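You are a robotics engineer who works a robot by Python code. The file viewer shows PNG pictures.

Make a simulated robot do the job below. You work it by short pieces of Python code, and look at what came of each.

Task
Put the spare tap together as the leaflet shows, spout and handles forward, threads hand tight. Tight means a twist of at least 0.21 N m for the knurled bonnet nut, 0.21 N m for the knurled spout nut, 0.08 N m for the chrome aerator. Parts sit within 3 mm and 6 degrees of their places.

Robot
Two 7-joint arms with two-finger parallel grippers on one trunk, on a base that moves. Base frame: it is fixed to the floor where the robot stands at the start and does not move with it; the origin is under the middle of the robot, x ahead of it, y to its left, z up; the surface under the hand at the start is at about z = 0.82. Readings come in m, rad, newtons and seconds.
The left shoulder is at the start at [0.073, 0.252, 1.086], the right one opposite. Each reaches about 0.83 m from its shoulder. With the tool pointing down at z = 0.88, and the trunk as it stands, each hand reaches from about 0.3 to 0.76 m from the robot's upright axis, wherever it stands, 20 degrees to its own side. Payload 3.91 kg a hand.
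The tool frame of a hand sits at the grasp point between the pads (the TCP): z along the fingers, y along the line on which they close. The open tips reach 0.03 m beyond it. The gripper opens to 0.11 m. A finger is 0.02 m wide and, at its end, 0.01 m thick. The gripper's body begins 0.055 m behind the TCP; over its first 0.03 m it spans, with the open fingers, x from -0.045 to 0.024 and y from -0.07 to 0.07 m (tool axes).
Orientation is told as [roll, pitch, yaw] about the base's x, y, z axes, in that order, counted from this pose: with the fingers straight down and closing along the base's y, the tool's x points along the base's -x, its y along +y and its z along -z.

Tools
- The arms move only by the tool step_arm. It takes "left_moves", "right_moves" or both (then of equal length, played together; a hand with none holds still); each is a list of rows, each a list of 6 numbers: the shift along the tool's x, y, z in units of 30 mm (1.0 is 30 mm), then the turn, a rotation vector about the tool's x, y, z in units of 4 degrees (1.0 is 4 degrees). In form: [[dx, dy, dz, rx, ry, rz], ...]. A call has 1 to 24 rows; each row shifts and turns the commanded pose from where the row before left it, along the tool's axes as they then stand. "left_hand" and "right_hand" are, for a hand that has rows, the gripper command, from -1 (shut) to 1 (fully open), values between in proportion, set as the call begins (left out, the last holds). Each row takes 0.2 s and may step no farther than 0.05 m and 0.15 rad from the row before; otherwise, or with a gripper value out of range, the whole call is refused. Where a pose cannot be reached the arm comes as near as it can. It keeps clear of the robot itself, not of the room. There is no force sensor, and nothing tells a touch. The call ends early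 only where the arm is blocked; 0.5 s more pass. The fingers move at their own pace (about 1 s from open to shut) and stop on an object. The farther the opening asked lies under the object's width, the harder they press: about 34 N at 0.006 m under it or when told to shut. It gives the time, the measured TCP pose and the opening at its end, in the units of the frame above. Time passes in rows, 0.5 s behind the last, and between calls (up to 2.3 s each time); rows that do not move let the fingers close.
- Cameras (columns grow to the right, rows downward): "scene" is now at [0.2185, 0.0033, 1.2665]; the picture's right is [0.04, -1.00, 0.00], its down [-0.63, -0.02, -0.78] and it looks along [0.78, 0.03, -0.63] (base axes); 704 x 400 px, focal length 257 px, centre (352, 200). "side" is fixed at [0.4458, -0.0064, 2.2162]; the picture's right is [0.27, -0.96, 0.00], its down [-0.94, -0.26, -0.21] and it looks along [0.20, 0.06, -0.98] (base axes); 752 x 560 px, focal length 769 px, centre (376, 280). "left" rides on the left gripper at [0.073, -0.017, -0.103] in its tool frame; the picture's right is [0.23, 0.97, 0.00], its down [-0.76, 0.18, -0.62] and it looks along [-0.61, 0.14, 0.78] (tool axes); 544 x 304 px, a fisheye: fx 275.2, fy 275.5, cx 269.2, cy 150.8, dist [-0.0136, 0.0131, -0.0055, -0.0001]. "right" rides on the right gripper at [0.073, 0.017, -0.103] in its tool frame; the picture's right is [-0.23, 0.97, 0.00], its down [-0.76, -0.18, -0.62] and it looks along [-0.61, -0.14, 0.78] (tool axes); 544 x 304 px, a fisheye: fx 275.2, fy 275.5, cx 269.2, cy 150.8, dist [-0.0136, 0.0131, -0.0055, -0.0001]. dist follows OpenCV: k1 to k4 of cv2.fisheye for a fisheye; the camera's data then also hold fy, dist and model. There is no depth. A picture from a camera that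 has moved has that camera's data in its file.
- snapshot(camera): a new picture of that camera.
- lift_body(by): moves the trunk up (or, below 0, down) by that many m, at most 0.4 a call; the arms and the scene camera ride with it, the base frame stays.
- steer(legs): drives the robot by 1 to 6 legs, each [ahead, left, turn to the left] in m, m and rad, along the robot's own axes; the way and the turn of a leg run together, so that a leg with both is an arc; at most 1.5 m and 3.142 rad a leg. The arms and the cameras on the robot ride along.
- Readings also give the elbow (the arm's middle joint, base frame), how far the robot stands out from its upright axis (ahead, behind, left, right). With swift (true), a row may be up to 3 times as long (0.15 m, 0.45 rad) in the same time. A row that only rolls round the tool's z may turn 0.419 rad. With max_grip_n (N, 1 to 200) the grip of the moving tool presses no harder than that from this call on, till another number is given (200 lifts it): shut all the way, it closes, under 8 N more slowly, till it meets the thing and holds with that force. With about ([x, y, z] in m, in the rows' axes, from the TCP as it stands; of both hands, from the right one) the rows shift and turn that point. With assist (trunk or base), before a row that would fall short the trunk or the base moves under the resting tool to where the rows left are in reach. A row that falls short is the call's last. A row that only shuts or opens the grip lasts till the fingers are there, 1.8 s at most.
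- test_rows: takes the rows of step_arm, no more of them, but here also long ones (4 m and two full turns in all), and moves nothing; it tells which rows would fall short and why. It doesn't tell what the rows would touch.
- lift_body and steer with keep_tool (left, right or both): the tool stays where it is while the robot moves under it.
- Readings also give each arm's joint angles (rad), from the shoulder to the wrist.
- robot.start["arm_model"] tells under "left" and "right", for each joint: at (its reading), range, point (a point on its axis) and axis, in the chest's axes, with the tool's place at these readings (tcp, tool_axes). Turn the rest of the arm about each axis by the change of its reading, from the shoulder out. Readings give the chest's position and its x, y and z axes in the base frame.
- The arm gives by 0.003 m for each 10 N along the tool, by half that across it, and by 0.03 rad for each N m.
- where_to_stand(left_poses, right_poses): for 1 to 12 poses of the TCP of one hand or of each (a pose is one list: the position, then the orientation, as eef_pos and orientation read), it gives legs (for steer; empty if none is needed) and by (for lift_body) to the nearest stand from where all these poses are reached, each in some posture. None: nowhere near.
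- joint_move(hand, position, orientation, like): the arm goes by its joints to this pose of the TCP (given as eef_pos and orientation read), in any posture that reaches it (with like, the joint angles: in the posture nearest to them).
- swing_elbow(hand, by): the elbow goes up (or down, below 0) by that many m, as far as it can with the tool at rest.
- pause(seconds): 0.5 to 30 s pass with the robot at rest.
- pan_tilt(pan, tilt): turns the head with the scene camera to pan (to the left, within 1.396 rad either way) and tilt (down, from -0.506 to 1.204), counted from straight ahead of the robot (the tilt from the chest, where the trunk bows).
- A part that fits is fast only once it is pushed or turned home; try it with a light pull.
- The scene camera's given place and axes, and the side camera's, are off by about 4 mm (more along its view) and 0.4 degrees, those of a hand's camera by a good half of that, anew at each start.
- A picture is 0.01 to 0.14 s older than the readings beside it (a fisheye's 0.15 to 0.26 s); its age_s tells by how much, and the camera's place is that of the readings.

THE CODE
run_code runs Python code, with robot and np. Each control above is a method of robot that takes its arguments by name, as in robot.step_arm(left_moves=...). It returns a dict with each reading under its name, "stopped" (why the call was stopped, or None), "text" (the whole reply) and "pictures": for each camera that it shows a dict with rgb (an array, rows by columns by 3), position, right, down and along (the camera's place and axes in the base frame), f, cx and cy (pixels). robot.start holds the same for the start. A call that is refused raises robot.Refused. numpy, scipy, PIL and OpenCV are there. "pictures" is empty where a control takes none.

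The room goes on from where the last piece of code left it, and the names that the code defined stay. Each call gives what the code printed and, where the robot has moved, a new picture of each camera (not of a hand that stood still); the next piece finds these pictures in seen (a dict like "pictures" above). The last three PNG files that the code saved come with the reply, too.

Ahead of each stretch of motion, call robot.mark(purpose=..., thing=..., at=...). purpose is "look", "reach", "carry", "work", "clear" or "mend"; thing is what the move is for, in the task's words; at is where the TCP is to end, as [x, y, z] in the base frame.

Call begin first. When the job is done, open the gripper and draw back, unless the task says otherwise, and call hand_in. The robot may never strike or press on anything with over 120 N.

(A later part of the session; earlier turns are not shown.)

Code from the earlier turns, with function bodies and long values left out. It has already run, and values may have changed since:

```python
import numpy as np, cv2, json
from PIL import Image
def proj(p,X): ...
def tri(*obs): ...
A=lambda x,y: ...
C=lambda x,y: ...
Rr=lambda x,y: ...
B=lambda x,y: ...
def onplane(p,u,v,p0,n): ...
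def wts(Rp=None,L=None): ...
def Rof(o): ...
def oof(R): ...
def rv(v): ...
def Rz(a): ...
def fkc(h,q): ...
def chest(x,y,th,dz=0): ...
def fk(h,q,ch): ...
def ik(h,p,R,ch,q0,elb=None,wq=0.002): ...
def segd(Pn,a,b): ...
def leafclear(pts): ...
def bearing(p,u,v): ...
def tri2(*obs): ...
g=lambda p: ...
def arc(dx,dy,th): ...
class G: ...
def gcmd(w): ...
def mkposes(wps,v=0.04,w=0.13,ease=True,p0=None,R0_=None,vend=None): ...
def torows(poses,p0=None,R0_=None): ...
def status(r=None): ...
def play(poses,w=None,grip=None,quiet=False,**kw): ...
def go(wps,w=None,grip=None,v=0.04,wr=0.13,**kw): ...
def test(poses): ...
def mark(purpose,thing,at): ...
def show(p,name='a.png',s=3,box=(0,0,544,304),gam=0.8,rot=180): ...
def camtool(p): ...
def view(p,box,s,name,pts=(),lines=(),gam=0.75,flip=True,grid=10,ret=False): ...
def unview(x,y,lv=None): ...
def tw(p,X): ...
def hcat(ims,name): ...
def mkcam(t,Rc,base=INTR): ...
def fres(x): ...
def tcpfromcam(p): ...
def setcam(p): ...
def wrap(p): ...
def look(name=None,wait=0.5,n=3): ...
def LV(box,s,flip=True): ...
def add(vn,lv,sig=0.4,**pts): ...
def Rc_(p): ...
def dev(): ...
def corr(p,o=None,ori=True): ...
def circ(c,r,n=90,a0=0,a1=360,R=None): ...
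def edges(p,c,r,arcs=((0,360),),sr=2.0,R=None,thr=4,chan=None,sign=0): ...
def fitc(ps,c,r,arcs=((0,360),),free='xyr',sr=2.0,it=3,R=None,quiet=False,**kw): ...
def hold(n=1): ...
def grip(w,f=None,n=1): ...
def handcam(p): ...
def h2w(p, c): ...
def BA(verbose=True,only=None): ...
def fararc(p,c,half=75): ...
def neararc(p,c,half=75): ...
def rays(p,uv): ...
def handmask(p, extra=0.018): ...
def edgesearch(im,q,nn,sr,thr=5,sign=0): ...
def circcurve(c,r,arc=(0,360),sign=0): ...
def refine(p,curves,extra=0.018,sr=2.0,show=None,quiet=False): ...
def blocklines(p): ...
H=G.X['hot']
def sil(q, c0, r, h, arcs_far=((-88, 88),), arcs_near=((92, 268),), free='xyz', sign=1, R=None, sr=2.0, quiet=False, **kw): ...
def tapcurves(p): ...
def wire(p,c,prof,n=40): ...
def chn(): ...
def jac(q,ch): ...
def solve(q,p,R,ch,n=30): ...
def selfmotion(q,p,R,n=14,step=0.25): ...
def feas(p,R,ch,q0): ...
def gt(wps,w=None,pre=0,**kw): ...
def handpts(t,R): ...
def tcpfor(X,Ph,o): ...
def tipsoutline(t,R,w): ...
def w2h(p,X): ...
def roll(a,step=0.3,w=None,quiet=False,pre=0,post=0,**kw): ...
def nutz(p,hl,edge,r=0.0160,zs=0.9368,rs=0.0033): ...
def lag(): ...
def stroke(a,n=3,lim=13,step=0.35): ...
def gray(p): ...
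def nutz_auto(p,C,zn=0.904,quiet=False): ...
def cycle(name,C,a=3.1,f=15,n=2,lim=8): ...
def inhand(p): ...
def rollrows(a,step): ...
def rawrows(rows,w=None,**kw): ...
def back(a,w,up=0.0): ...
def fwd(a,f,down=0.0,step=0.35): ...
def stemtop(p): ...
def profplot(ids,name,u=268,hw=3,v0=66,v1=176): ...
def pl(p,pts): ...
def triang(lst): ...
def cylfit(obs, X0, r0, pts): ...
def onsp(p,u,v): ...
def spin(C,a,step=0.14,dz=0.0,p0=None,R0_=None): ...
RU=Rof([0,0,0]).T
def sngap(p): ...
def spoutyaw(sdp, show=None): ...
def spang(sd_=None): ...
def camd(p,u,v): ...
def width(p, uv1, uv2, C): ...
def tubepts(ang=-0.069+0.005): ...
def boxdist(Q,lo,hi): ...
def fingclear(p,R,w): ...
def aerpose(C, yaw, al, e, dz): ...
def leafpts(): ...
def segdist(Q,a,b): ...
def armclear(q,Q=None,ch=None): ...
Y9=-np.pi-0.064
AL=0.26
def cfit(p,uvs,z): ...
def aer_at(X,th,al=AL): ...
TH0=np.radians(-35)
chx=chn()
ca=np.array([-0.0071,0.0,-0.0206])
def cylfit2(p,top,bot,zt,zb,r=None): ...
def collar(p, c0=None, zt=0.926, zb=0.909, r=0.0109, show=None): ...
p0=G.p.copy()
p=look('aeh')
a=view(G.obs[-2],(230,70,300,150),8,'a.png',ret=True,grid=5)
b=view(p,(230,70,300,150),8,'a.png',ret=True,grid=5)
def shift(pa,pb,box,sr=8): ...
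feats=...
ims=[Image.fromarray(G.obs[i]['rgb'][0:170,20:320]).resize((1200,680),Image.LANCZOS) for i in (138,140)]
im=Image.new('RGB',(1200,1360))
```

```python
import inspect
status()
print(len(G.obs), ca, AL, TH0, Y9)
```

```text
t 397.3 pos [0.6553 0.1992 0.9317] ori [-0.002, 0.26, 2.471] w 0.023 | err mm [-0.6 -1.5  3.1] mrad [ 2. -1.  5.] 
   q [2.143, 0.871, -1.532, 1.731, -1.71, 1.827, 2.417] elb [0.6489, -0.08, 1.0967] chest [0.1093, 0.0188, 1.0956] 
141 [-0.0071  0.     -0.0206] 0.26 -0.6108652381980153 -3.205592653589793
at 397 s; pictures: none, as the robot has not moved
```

```python
for i in range(134,141):
    p=G.obs[i]; print(i,p['name'],p['t'].round(4),p['cp'].round(4),p['tcp'],((p['tcp']-p['cp'])*1000).round(1))
p=G.obs[140]
uv=proj(p,np.array([[0.6658,0.1915,0.915]])) if True else None
print(uv)
u,v=np.array(uv).ravel()[:2]
ims=[view(G.obs[i],(u-45,v-40,u+45,v+40),6,None,ret=True) for i in (137,138,139,140)]
hcat(ims[:2],'a.png') if 'name' in inspect.signature(hcat).parameters or len(inspect.signature(hcat).parameters)>1 else None
hcat(ims[2:],'b.png')
```

```text
134 aeb [ 0.7716 -0.2345  0.8616] [ 0.7697 -0.2342  0.8613] [ 0.7724 -0.2346  0.863 ] [ 2.7 -0.4  1.7]
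135 aec [ 0.7708 -0.2346  0.859 ] [ 0.7686 -0.2349  0.8583] [ 0.7701 -0.2365  0.8599] [ 1.5 -1.6  1.6]
136 aed [0.637  0.2148 0.916 ] [0.6364 0.2154 0.9158] [0.6368 0.2138 0.9171] [ 0.4 -1.6  1.3]
137 aee [0.6562 0.1987 0.9159] [0.6558 0.2    0.9156] [0.6571 0.1968 0.917 ] [ 1.3 -3.2  1.4]
138 aef [0.6536 0.1991 0.9229] [0.6551 0.2009 0.9221] [0.6551 0.1997 0.9238] [-0.  -1.2  1.7]
139 aeg [0.6567 0.199  0.9263] [0.6559 0.2007 0.9256] [0.6555 0.1991 0.9275] [-0.4 -1.6  1.9]
140 aeh [0.6561 0.1988 0.9298] [0.6559 0.2007 0.9286] [0.6553 0.1992 0.9317] [-0.6 -1.5  3.1]
[263.2606 108.9446]
at 397 s; pictures: a.png, b.png
```

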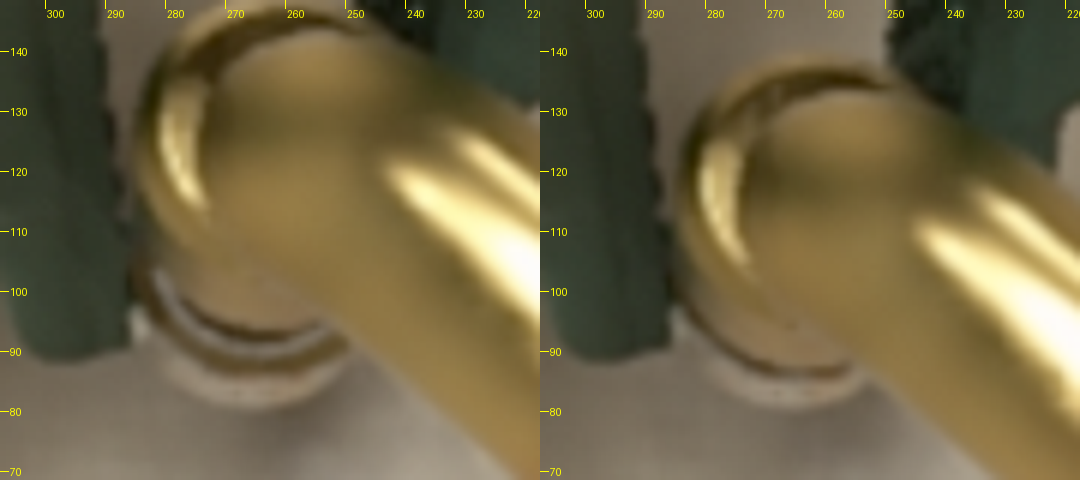

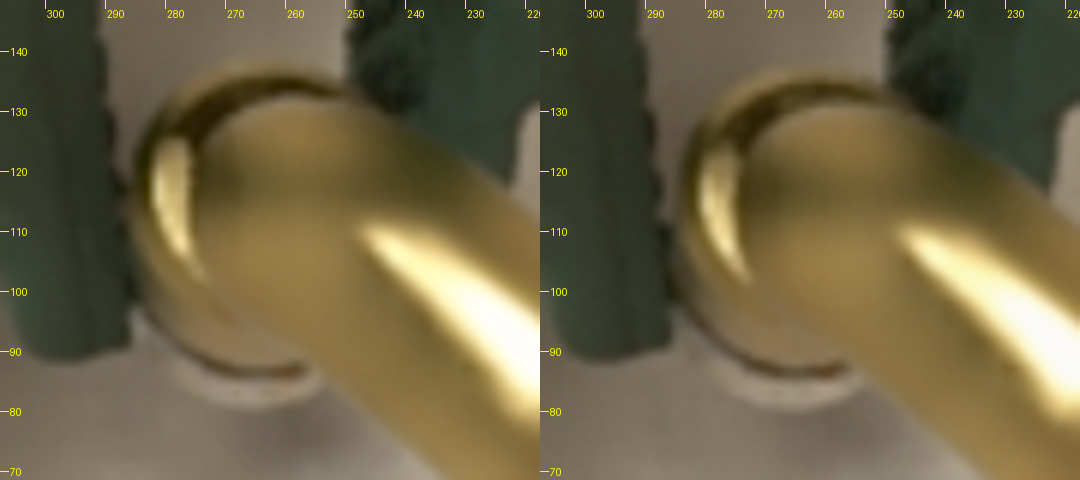

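```python
import cv2
from scipy.optimize import least_squares
from scipy.ndimage import map_coordinates, gaussian_filter
def simreg(pa,pb,mask,c,init=(0,0,0)):
    A=gaussian_filter(pa['rgb'].astype(float),(0.7,0.7,0));B=gaussian_filter(pb['rgb'].astype(float),(0.7,0.7,0))
    vv,uu=np.nonzero(mask)
    def res(x):
        s=1+x[2]/100; u2=c[0]+s*(uu-c[0])+x[0]; v2=c[1]+s*(vv-c[1])+x[1]
        out=[]
        for k in range(3):
            b=map_coordinates(B[...,k],[v2,u2],order=1); a=A[vv,uu,k]
            out.append(b*x[3]-a)
        return np.concatenate(out)
    r=least_squares(res,list(init)+[1.0],loss='soft_l1',f_scale=5,diff_step=None,x_scale=[1,1,1,0.01])
    return r.x.round(2),np.sqrt(np.mean(r.fun**2)).round(1)
Hh,Ww=G.obs[140]['rgb'].shape[:2]
vv,uu=np.mgrid[:Hh,:Ww]
m=((uu-263)**2+(vv-115)**2<20**2)
for a,b in ((137,138),(138,139),(139,140),(138,140)):
    print(a,b,simreg(G.obs[a],G.obs[b],m,(263,115),(0,-8 if a==137 else -1,-2)))
ims=[view(G.obs[i],(0,0,544,304),1.6,None,ret=True,grid=50) for i in (138,140)]
hcat(ims,'a.png')
for c in ('scene','side'):
    Image.fromarray(robot.snapshot(camera=c)['pictures'][c]['rgb']).resize((1408,800) if c=='scene' else (1128,840),Image.BICUBIC).save(c+'.png')
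```

```text
137 138 (array([ 0.24, -8.87, -4.84,  1.01]), np.float64(5.8))
138 139 (array([ 1.84, -0.56, -3.91,  0.97]), np.float64(7.6))
139 140 (array([-0.66, -0.72, -1.92,  1.  ]), np.float64(5.8))
138 140 (array([ 1.07, -1.51, -5.71,  0.98]), np.float64(8.1))
at 397 s; pictures: a.png, scene.png, side.png
```

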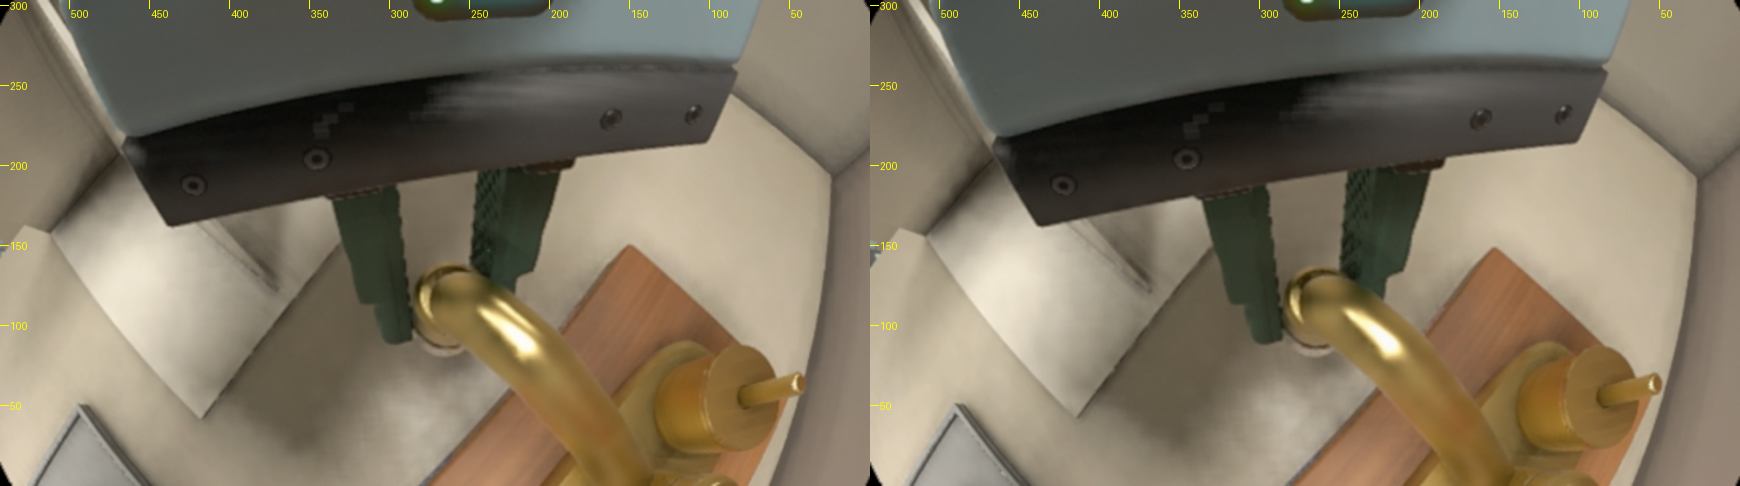

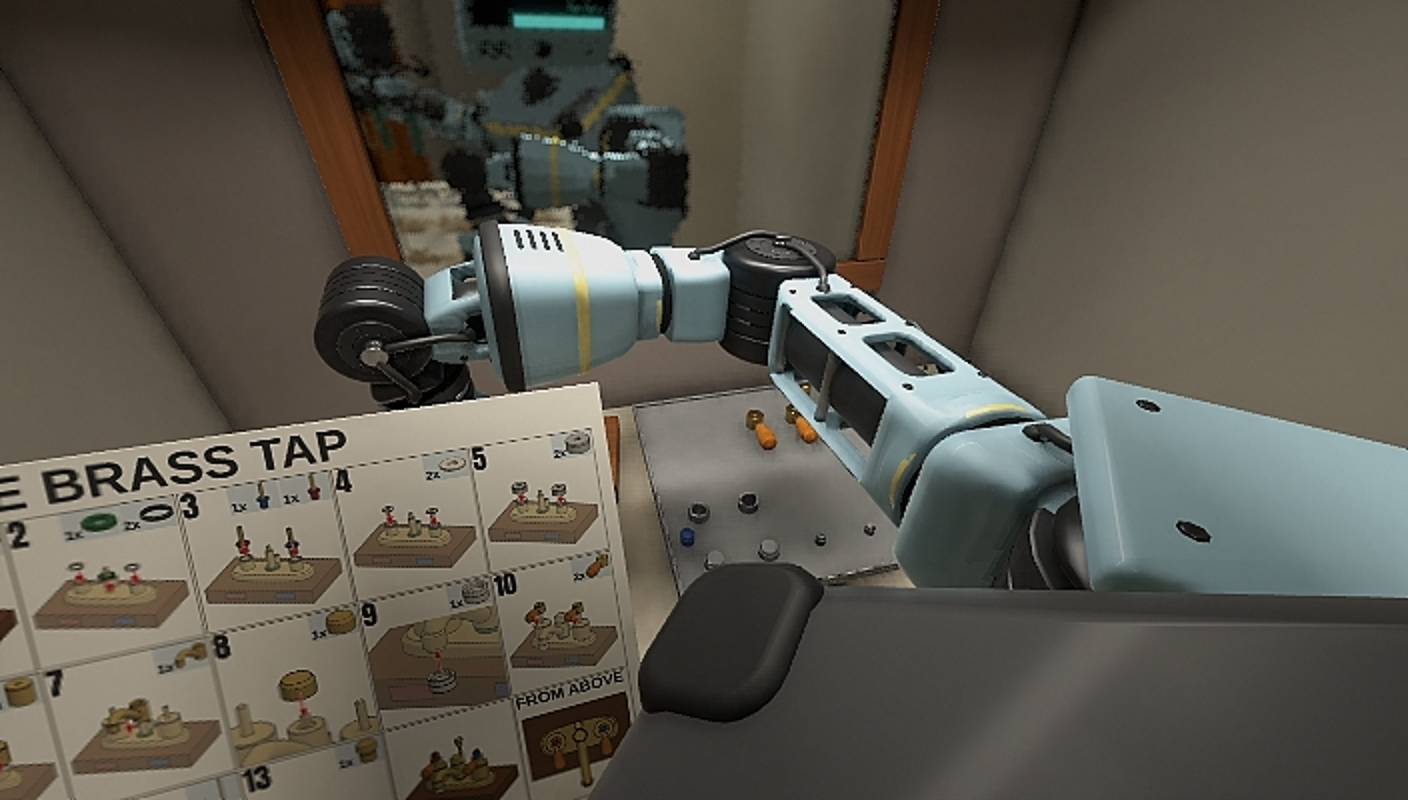

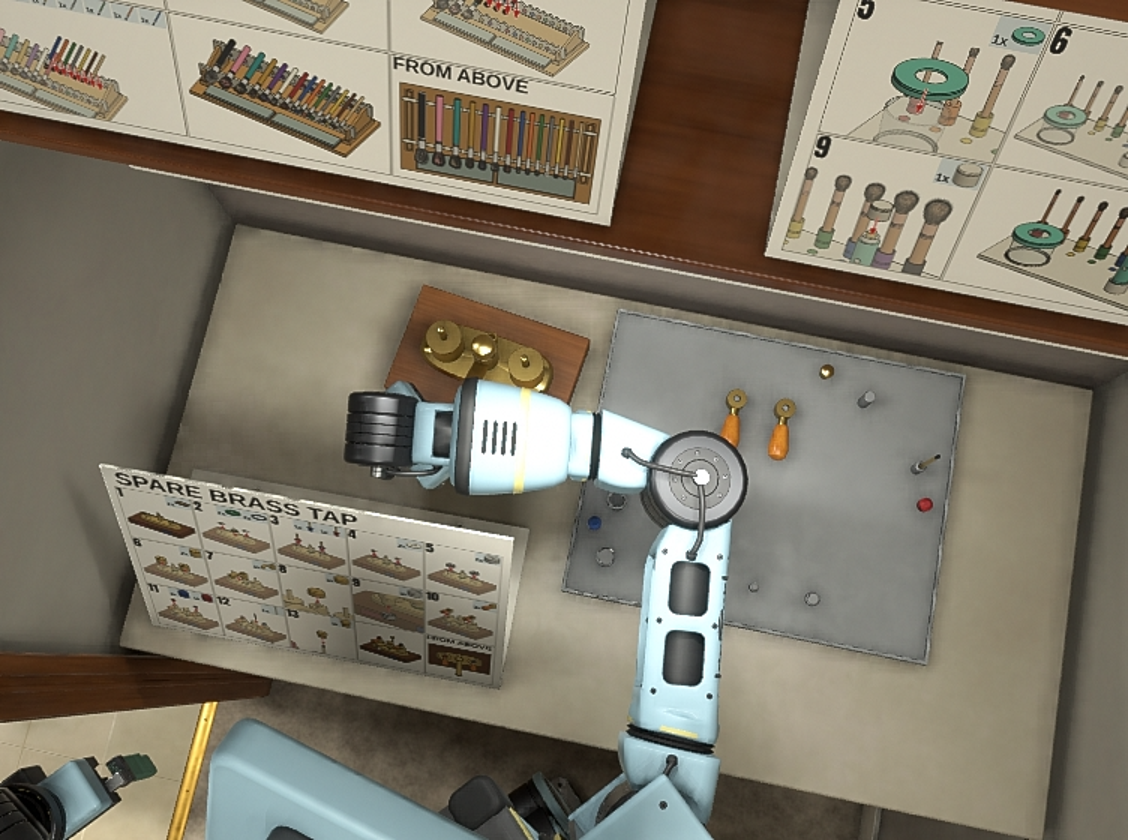

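```python
ims=[view(G.obs[i],(245,72,295,108),10,None,ret=True,grid=5,gam=0.6) for i in (136,137,138,139,140)]
hcat(ims[:3],'a.png');hcat(ims[3:],'b.png')
for i in (136,137,138,139,140):
    g=G.obs[i]['rgb'].astype(float)[74:98,263:268].mean((1,2))
    print(i,g.round().astype(int))
```

```text
136 [250 247 245 239 231 217 200 179 153 122  97  80  71  65  58  60  67  52  27  19  19  18  17  18]
137 [ 72  71  70  69  67  67  77  96 110 109 109  93  68  49  49  64  79  63  34  36  67  83  87  86]
138 [ 74  73  73  72  70  70  80  97 110 107 105  85  65  66  84  87  86  85  85  84  79  79  79  79]
139 [ 76  75  75  75  74  75  85 103 117 113 110  86  60  63  87  91  89  89  89  88  85  83  82  81]
140 [ 81  80  79  77  75  75  90 108 118 117 112  87  57  58  83  88  86  85  84  84  83  80  79  78]
at 397 s; pictures: a.png, b.png
```

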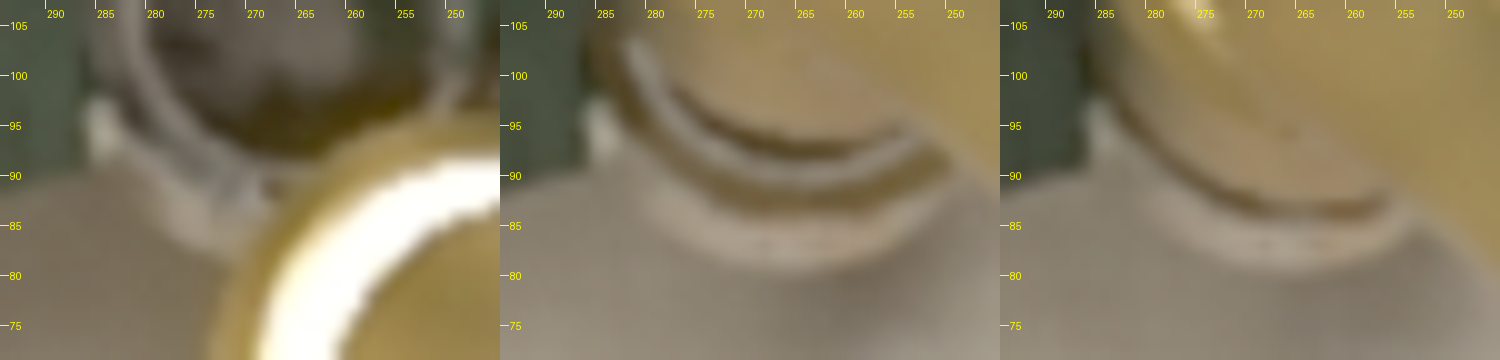

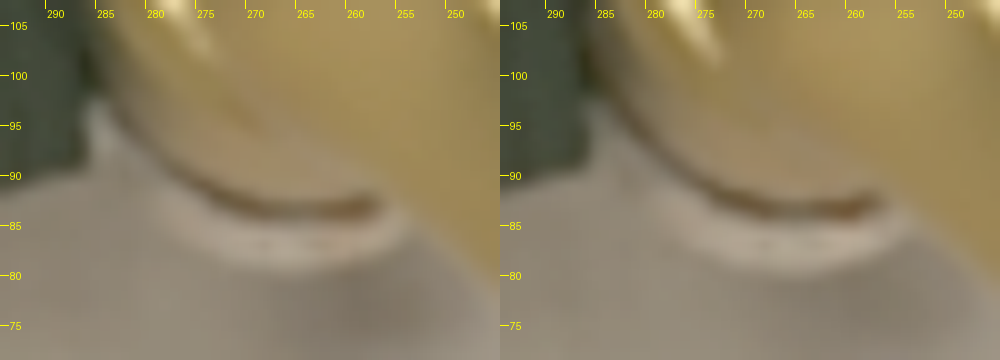

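```python
tgt=G.p+[0,0,0.0025]
mark('carry','chrome aerator',tgt)
play([(tgt,G.R)])
p=look('aei')
print(simreg(G.obs[140],p,m,(263,115),(0,-1,-1)))
g=p['rgb'].astype(float)[74:98,263:268].mean((1,2));print(g.round().astype(int))
hcat([view(G.obs[i],(218,69,308,149),6,None,ret=True) for i in (140,141)],'a.png')
```

```text
t 397.8 pos [0.6553 0.1992 0.9318] ori [-0.002, 0.26, 2.471] w 0.023 | err mm [-0.6 -1.5  0.7] mrad [ 2. -1.  5.] 
   q [2.175, 0.871, -1.566, 1.733, -1.693, 1.815, 2.421] elb [0.648, -0.0792, 1.0965] chest [0.1098, 0.0193, 1.0934] 
obs 141 aei tcp [0.6562 0.1988 0.9299] ori [-0.0015  0.2594  2.4715] dev mm [ 0.2 -2.  -1.2] w 0.023
(array([-0.14, -0.13, -0.28,  0.96]), np.float64(3.6))
[ 88  87  85  84  83  82  92 108 119 120 117  90  58  61  93  97  94  93  93  91  87  85  84  83]
at 398 s; pictures: scene, side, a.png
```

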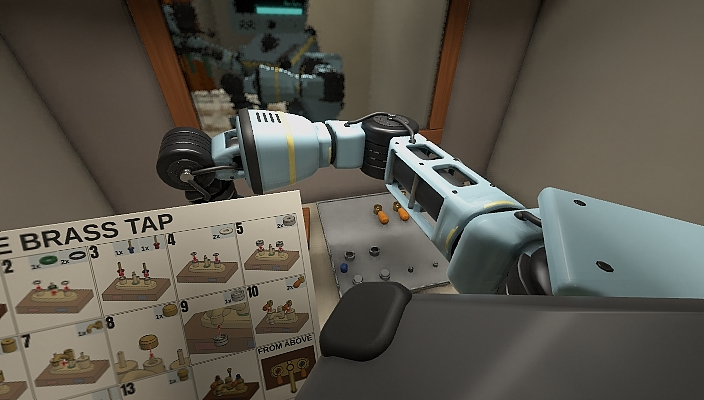

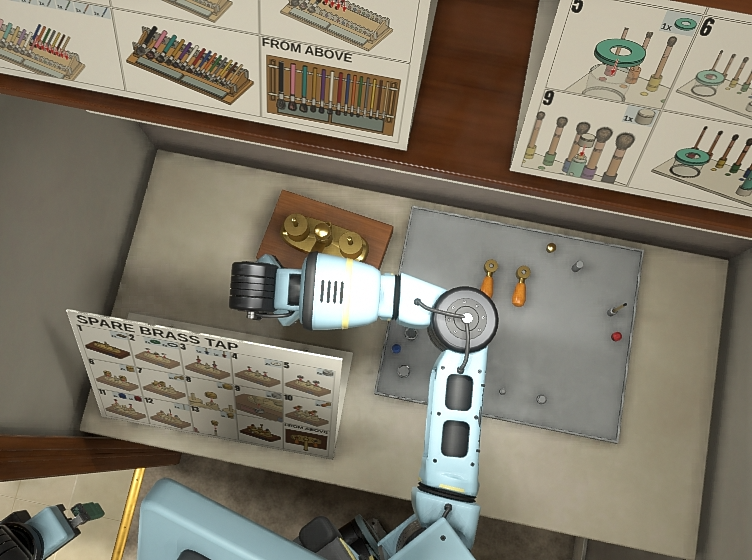

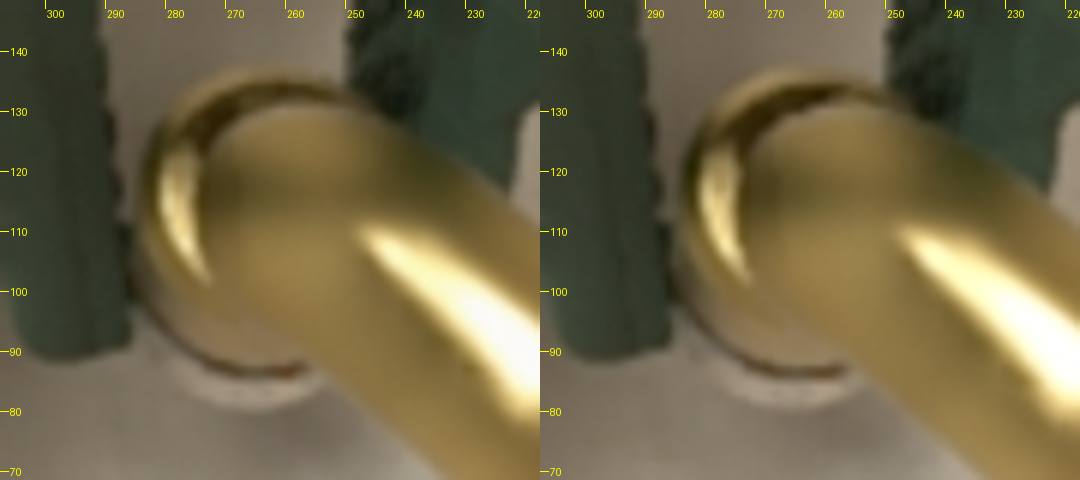

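```python
C=G.p+G.R@(RU@ca); print(C)
ps=spin(C,np.radians(70),0.14,dz=-0.0003)
t=robot.test_rows(right_moves=torows(ps))['text'];print(t[:200])
assert 'every row' in t
mark('work','chrome aerator',ps[-1][0])
play(ps); print(lag())
p=look('aej')
print(lag())
hcat([view(G.obs[i],(208,59,318,159),6,None,ret=True) for i in (141,142)],'a.png')
```

```text
[0.6654 0.1931 0.913 ]
every row is in reach
t 400.5 pos [0.6545 0.1847 0.9315] ori [0.001, 0.259, -2.588] w 0.023 | err mm [-0.5 -2.1  0.7] mrad [-1.  0.  6.] 
   q [2.187, 1.079, -1.552, 1.958, -1.754, 1.55, 1.237] elb [0.6521, -0.1456, 1.0934] chest [0.1108, 0.019, 1.0908] 
[-1.3467  0.347   6.4708]
obs 142 aej tcp [0.6548 0.1844 0.9311] ori [-0.0009  0.258  -2.59  ] dev mm [-0.2 -2.4  0.3] w 0.023
[2.9948 0.6588 4.5001]
at 401 s; pictures: scene, right, side, a.png
```

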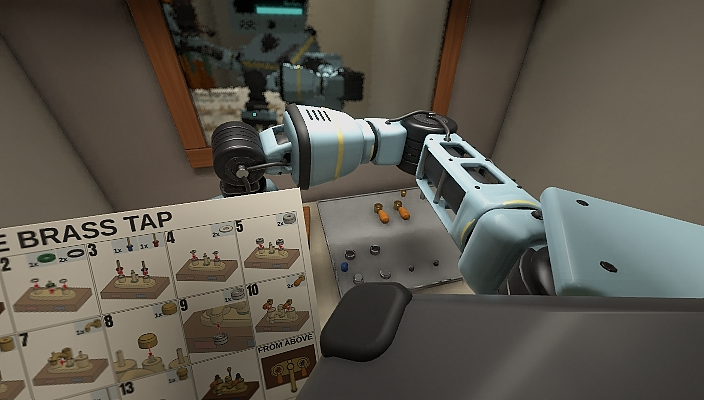

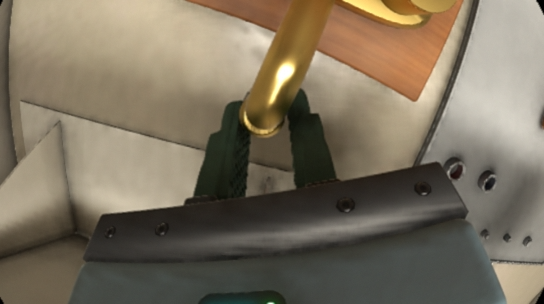

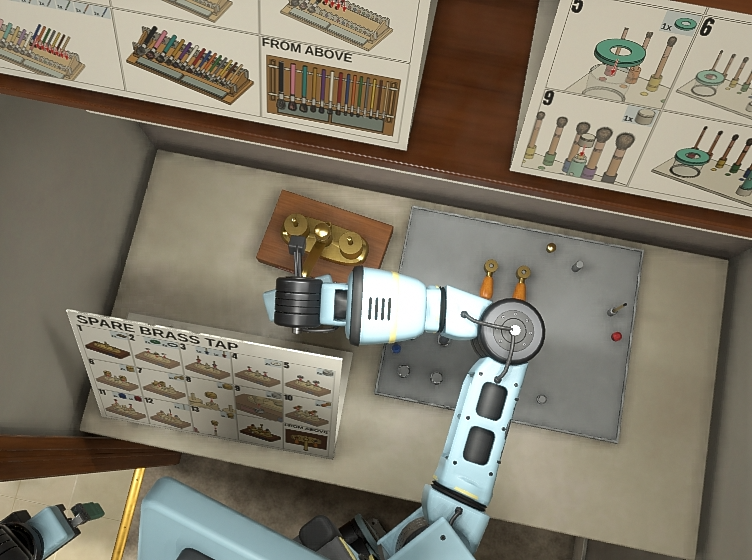

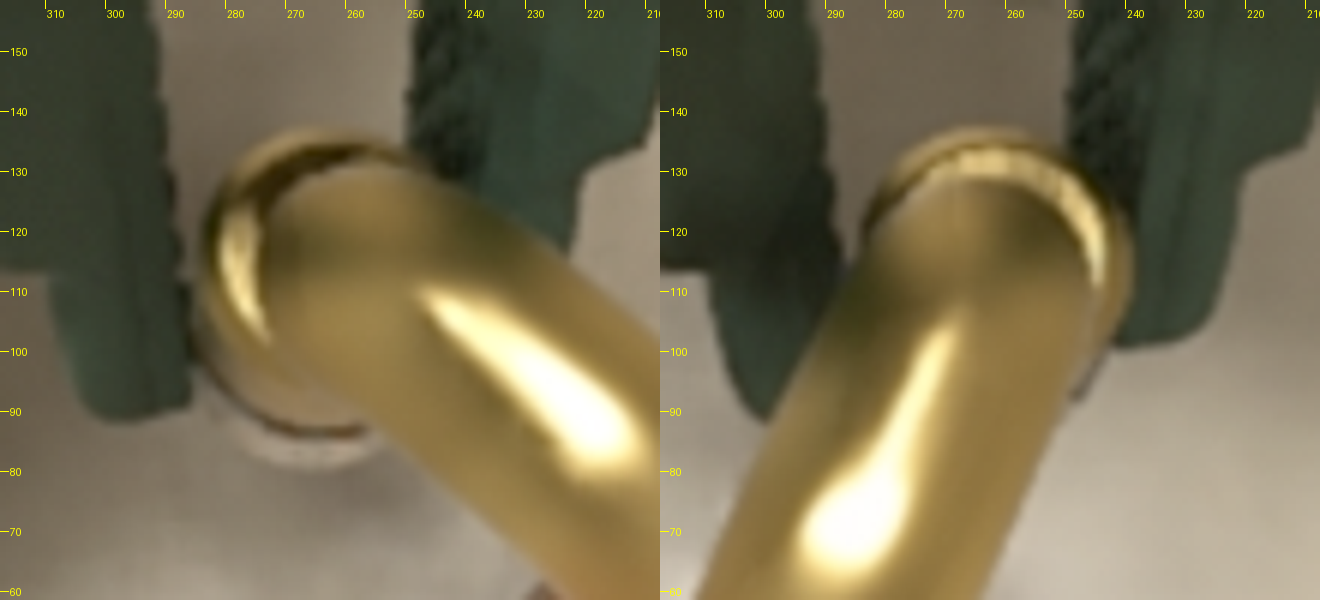

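```python
zc=G.p[2]
tgt=G.p+[0,0,-0.0045]
mark('work','chrome aerator',tgt)
play([(tgt,G.R)])
p=look('aek')
print(simreg(G.obs[142],p,m,(263,115),(0,0,0)))
hcat([view(G.obs[i],(208,59,318,159),6,None,ret=True) for i in (142,143)],'a.png')
```

```text
t 401.4 pos [0.6544 0.1847 0.9312] ori [-0.001, 0.264, -2.591] w 0.023 | err mm [-0.6 -2.1  4.9] mrad [ 3. -3.  4.] 
   q [2.183, 1.077, -1.55, 1.958, -1.759, 1.546, 1.241] elb [0.654, -0.1476, 1.0945] chest [0.1086, 0.0196, 1.0893] 
obs 143 aek tcp [0.6543 0.1861 0.9306] ori [-0.0025  0.2634 -2.5908] dev mm [-0.8 -0.7  4.3] w 0.023
(array([-0.13, -0.16,  0.05,  0.99]), np.float64(2.8))
at 402 s; pictures: scene, side, a.png
```

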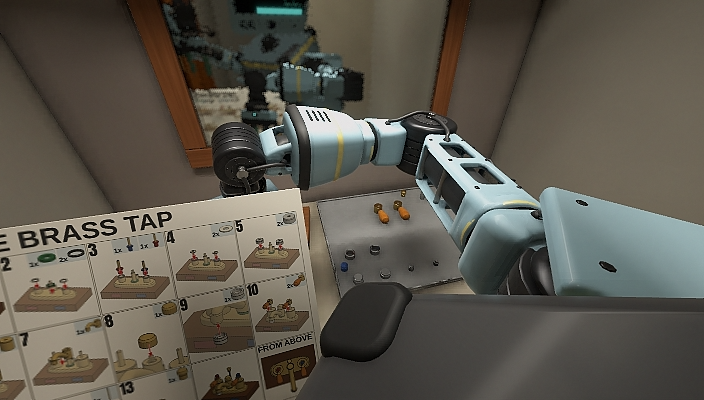

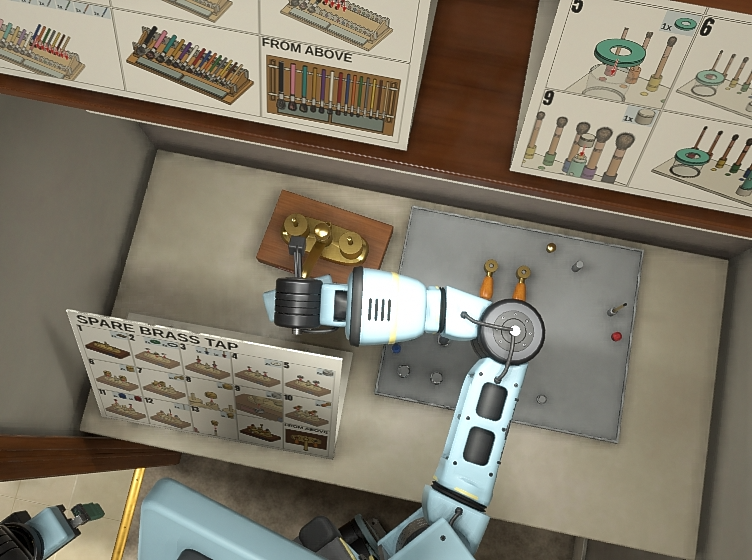

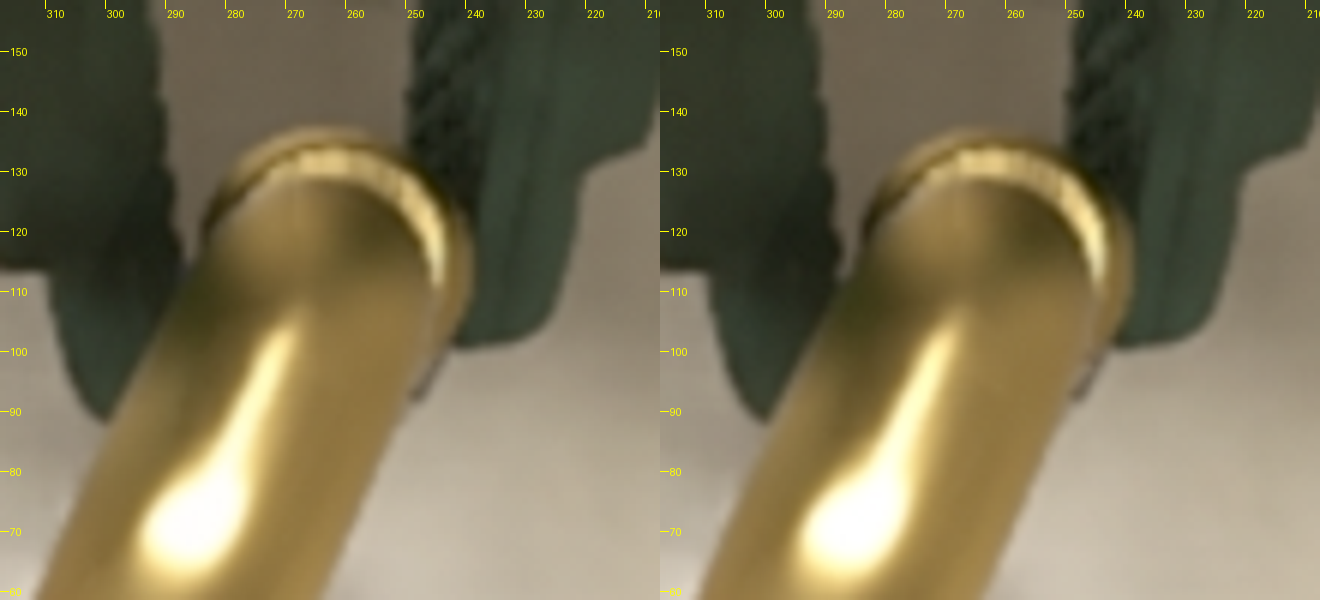

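```python
Xr=np.array([0.6655,0.1912,0.912])
q0=np.array(G.r['right_joint angles'])
for de in (0,0.0015):
  print('extra edge',de)
  for th in (-55,-50,-45,-40,-35,35,40,45,50,55,60):
    o=[0,AL,Y9+np.radians(th)];R=Rof(o)
    p=tcpfor(Xr,ca,o)-R@np.array([de,0,0])
    q,e,pts=solve(q0,p,R,chx)
    print(th,'fing',round(fingclear(p,R,0.024)*1000,1),round(fingclear(p,R,0.031)*1000,1),'arm',armclear(q),'j6',q[5].round(2),'j7',q[6].round(2))
print(robot.start['arm_model']['right'])
```

```text
extra edge 0
-55 fing -1.9 0.3 arm [ 43.  83.  57.  61.  53.  53. 100.] j6 1.87 j7 2.72
-50 fing -1.1 1.3 arm [ 40.  86.  53.  56.  50.  51. 102.] j6 1.86 j7 2.65
-45 fing -0.5 2.1 arm [ 36.  88.  50.  51.  47.  49. 104.] j6 1.85 j7 2.57
-40 fing 0.1 3.0 arm [ 31.  91.  46.  47.  45.  46. 107.] j6 1.84 j7 2.5
-35 fing 0.6 3.7 arm [ 26.  94.  43.  43.  43.  43. 110.] j6 1.82 j7 2.42
35 fing 1.4 4.4 arm [ 26. 123.  30.  33.  35.  34. 159.] j6 1.55 j7 1.25
40 fing 0.9 3.7 arm [ 23. 122.  32.  35.  37.  37. 161.] j6 1.52 j7 1.15
45 fing 0.3 2.9 arm [ 19. 121.  35.  37.  39.  41. 164.] j6 1.5 j7 1.05
50 fing -0.4 2.0 arm [ 14. 120.  39.  40.  42.  43. 167.] j6 1.48 j7 0.95
55 fing -1.1 1.1 arm [ 11. 119.  43.  44.  45.  46. 169.] j6 1.46 j7 0.85
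60 fing -1.9 0.0 arm [ 14. 119.  47.  48.  48.  49. 171.] j6 1.45 j7 0.75
extra edge 0.0015
-55 fing -0.7 1.5 arm [43. 82. 57. 60. 52. 53. 99.] j6 1.87 j7 2.72
-50 fing -0.1 2.4 arm [ 40.  85.  53.  55.  49.  51. 101.] j6 1.86 j7 2.65
-45 fing 0.4 3.2 arm [ 36.  87.  49.  50.  46.  48. 103.] j6 1.85 j7 2.58
-40 fing 0.9 3.8 arm [ 31.  90.  45.  46.  44.  45. 106.] j6 1.84 j7 2.5
-35 fing 1.4 4.4 arm [ 26.  93.  42.  42.  42.  42. 109.] j6 1.82 j7 2.43
35 fing 2.1 5.2 arm [ 25. 121.  29.  31.  34.  33. 159.] j6 1.55 j7 1.25
40 fing 1.7 4.6 arm [ 22. 120.  31.  33.  36.  36. 162.] j6 1.52 j7 1.15
45 fing 1.2 3.9 arm [ 18. 120.  34.  36.  38.  40. 165.] j6 1.5 j7 1.06
50 fing 0.7 3.1 arm [ 13. 119.  38.  39.  41.  42. 167.] j6 1.48 j7 0.96
55 fing 0.1 2.2 arm [ 10. 118.  42.  43.  44.  45. 170.] j6 1.46 j7 0.86
60 fing -0.6 1.3 arm [ 13. 117.  46.  47.  47.  48. 172.] j6 1.45 j7 0.75
{'at': [0.25761, 2.45376, 0.83339, 1.99072, -0.66357, 1.51076, -2.2431], 'range': [[-1.15192, 2.96706], [-0.40143, 2.56563], [-2.56563, 2.56563], [0.03491, 2.51327], [-2.86234, 2.86234], [-2.00713, 2.00713], [-3.00197, 3.00197]], 'point': [[0.02, -0.182, 0.0], [0.02, -0.252, 0.0], [0.0003, -0.3154, 0.0746], [-0.0296, -0.4461, 0.2674], [0.027, -0.3798, 0.3217], [0.145, -0.2166, 0.3775], [0.1731, -0.2166, 0.3302]], 'axis': [[0.0, -1.0, 0.0], [-0.967, 0.0, -0.2548], [-0.1969, -0.6349, 0.7471], [-0.8245, 0.5195, 0.2242], [0.5646, 0.781, 0.2667], [-0.6721, 0.6227, -0.4007], [0.5121, -0.0001, -0.8589]], 'slides': [False, False, False, False, False, False, False], 'tcp': [0.2422, -0.2166, 0.2143], 'tool_axes': [[-0.8589, -0.0001, -0.5121], [0.0, 1.0, -0.0001], [0.5121, -0.0001, -0.8589]]}
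at 402 s; pictures: none, as the robot has not moved
```

```python
hcat([view(G.obs[i],(225,60,305,140),7,None,ret=True,gam=0.7) for i in (133,134,135)],'a.png')
for i in (133,134,135): print(G.obs[i]['name'],G.obs[i]['t'],G.obs[i]['w'])
```

```text
aea [ 0.7689 -0.2418  0.8848] 0.0334
aeb [ 0.7716 -0.2345  0.8616] 0.0334
aec [ 0.7708 -0.2346  0.859 ] 0.023
at 402 s; pictures: a.png
```

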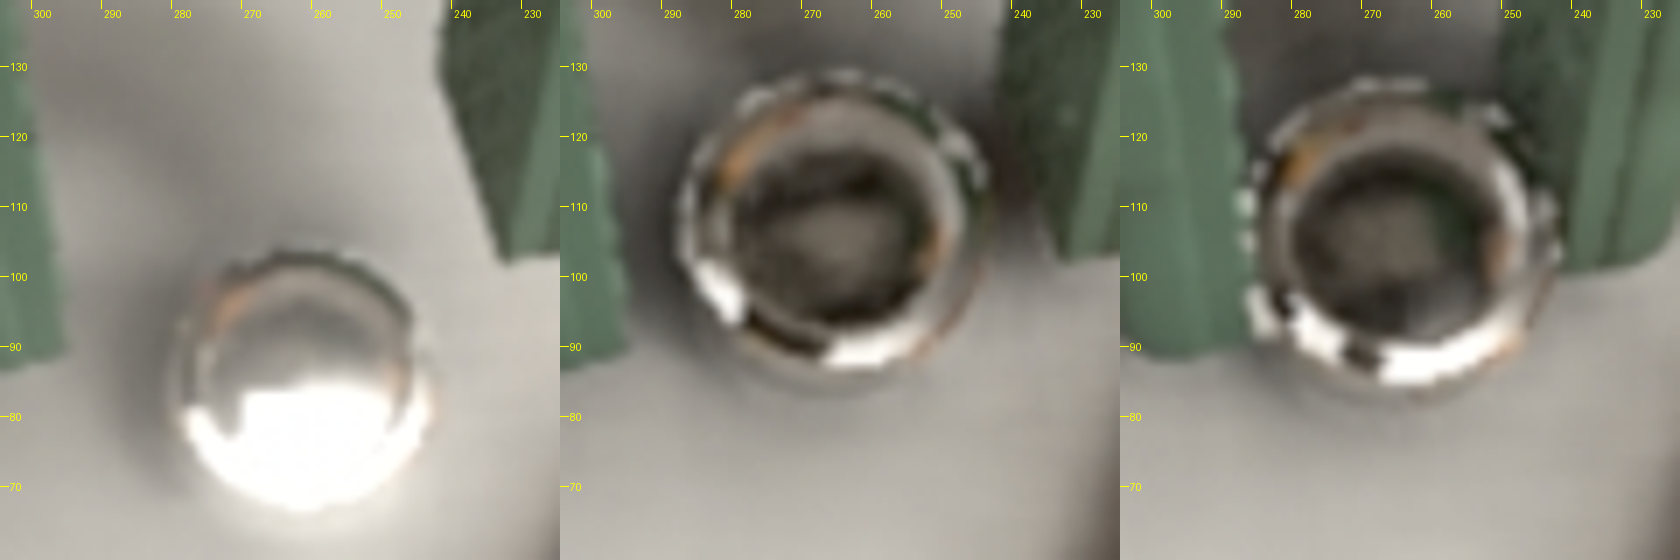

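```python
CA=np.array([0.6654,0.1931,0.9105]); DE=0.001
def apose(th,de=None,C_=None):
    o=[0,AL,Y9+th];R=Rof(o)
    return (tcpfor(CA if C_ is None else C_,ca,o)-R@np.array([DE if de is None else de,0,0]),R)
def apath(t0,t1,step=0.147):
    n=int(np.ceil(abs(t1-t0)/step-1e-9))
    return [apose(t0+(t1-t0)*k/n) for k in range(1,n+1)]
T0,T1=np.radians(-42),np.radians(45)
print(apose(np.radians(35),0)[0],G.p)
ps=hold(1)+apath(np.radians(35),T0)
t=robot.test_rows(right_moves=torows(ps))['text'];print(t[:200]); assert 'every row' in t
mark('work','chrome aerator',ps[-1][0])
play(ps,w=0.031)
p=look('ael',wait=0)
hcat([view(G.obs[i],(208,59,318,159),6,None,ret=True) for i in (141,144)],'a.png')
g=p['rgb'].astype(float)[74:98,263:268].mean((1,2));print(g.round().astype(int))
```

```text
[0.655  0.1868 0.9286] [0.655  0.1868 0.9263]
every row is in reach
t 404.7 pos [0.6555 0.2015 0.9308] ori [-0.003, 0.26, 2.346] w 0.031 | err mm [-0.7 -1.   2.5] mrad [ 2. -2.  2.] 
   q [2.211, 0.85, -1.574, 1.696, -1.656, 1.843, 2.532] elb [0.6499, -0.0721, 1.0977] chest [0.1099, 0.0202, 1.084] 
obs 144 ael tcp [0.6562 0.2017 0.9285] ori [-0.0032  0.263   2.3463] dev mm [-0.1 -0.8  0.2] w 0.031
[ 85  85  85  88 102 116 120 110  86  49  49  77  93  93  90  90  86  83  84  84  83  83  83  84]
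at 405 s; pictures: scene, right, side, a.png
```

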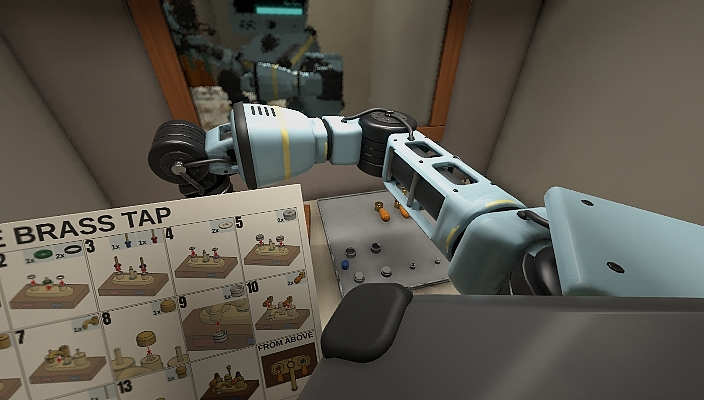

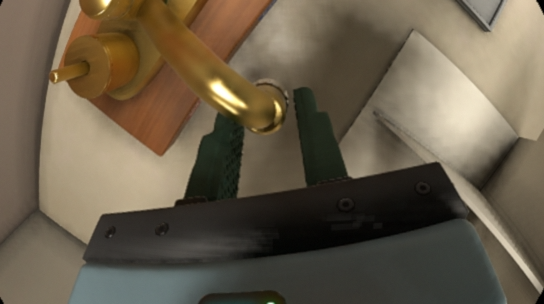

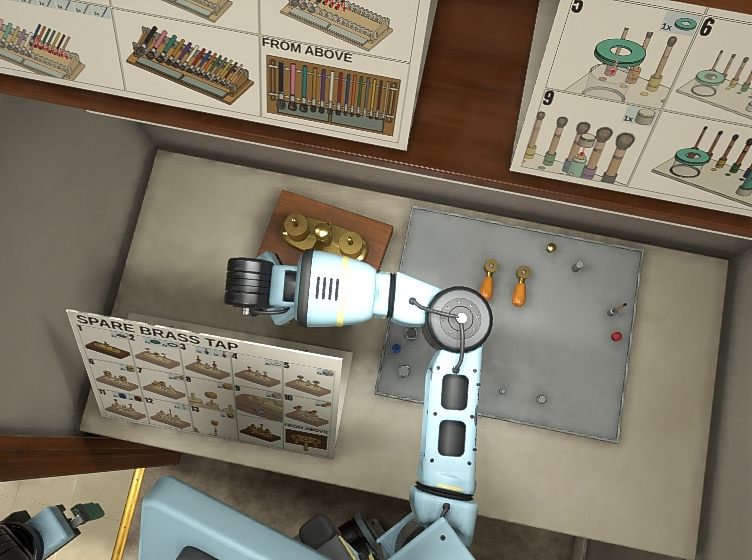

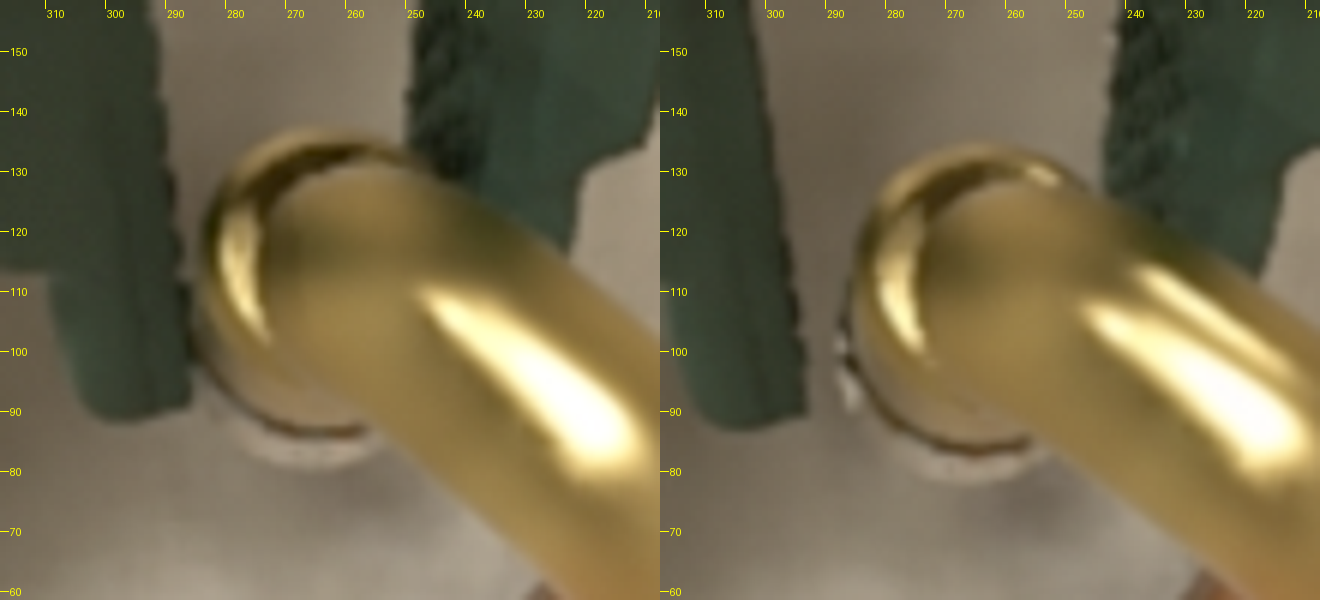

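```python
G.aturn=70.0
def afwd(f=16,t0=None,t1=None):
    t0=T0 if t0 is None else t0; t1=T1 if t1 is None else t1
    ps=hold(1)+apath(t0,t1); mark('work','chrome aerator',ps[-1][0])
    r=play(ps,w=0.0,grip=f,quiet=True); G.aturn+=np.degrees(t1-t0)
    print('fwd tot',round(G.aturn),'w',r['right_width'],'err',((np.array(r['right_eef_pos'])-G.p)*1000).round(1),'lag',lag().round(0),'q',np.round(r['right_joint angles'],2),'chz',r['chest position'][2])
def aprof(p):
    g=p['rgb'].astype(float)[72:96,263:268].mean((1,2)); return g
def aback(t0=None,t1=None):
    t0=T0 if t0 is None else t0; t1=T1 if t1 is None else t1
    ps=hold(1)+apath(t1,t0); mark('work','chrome aerator',ps[-1][0])
    r=play(ps,w=0.031,quiet=True)
    print('   back err',((np.array(r['right_eef_pos'])-G.p)*1000).round(1),'lag',lag().round(0),'j6',r['right_joint angles'][5],'chz',r['chest position'][2])
    p=look('ab%d'%G.aturn,wait=0); print('   ',aprof(p).round().astype(int)); return p
print(gcmd(0.0))
afwd(); p1=look('af',wait=0)
aback(); afwd(); aback()
hcat([view(G.obs[i],(218,64,308,144),5,None,ret=True) for i in (-3,-2,-1)],'a.png')
```

```text
-1.0
fwd tot 157 w 0.0233 err [-0.6 -2.   1.9] lag [ 4. -0.  7.] q [ 2.18  1.11 -1.52  1.97 -1.73  1.52  1.04] chz 1.0841
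obs 145 af tcp [0.6557 0.1836 0.9292] ori [-0.0017  0.2628 -2.4126] dev mm [ 0.2 -0.9  0.9] w 0.0233
   back err [ 0.7 -2.   2.7] lag [-1.  1.  0.] j6 1.845 chz 1.0792
obs 146 ab157 tcp [0.6554 0.2017 0.9294] ori [-0.0008  0.2582  2.3482] dev mm [-0.8 -0.7  1.1] w 0.0313
    [ 77  76  76  77  77  75  80 109 123 125 116  85  51  58  80  91  90  89  88  86  84  82  80  80]
fwd tot 244 w 0.023 err [-0.3 -1.2  3.5] lag [ 2. -4.  5.] q [ 2.25  1.1  -1.57  1.97 -1.71  1.52  1.05] chz 1.0787
   back err [-0.5 -0.5  3.2] lag [ 4. -1.  1.] j6 1.841 chz 1.0756
obs 147 ab244 tcp [0.6553 0.201  0.9312] ori [-0.0031  0.2551  2.3466] dev mm [-0.9 -1.5  2.8] w 0.0308
    [ 85  84  84  85  86  87  98 115 120 117 104  68  57  80  96  96  95  93  86  81  82  85  85  85]
at 417 s; pictures: scene, side, a.png
```

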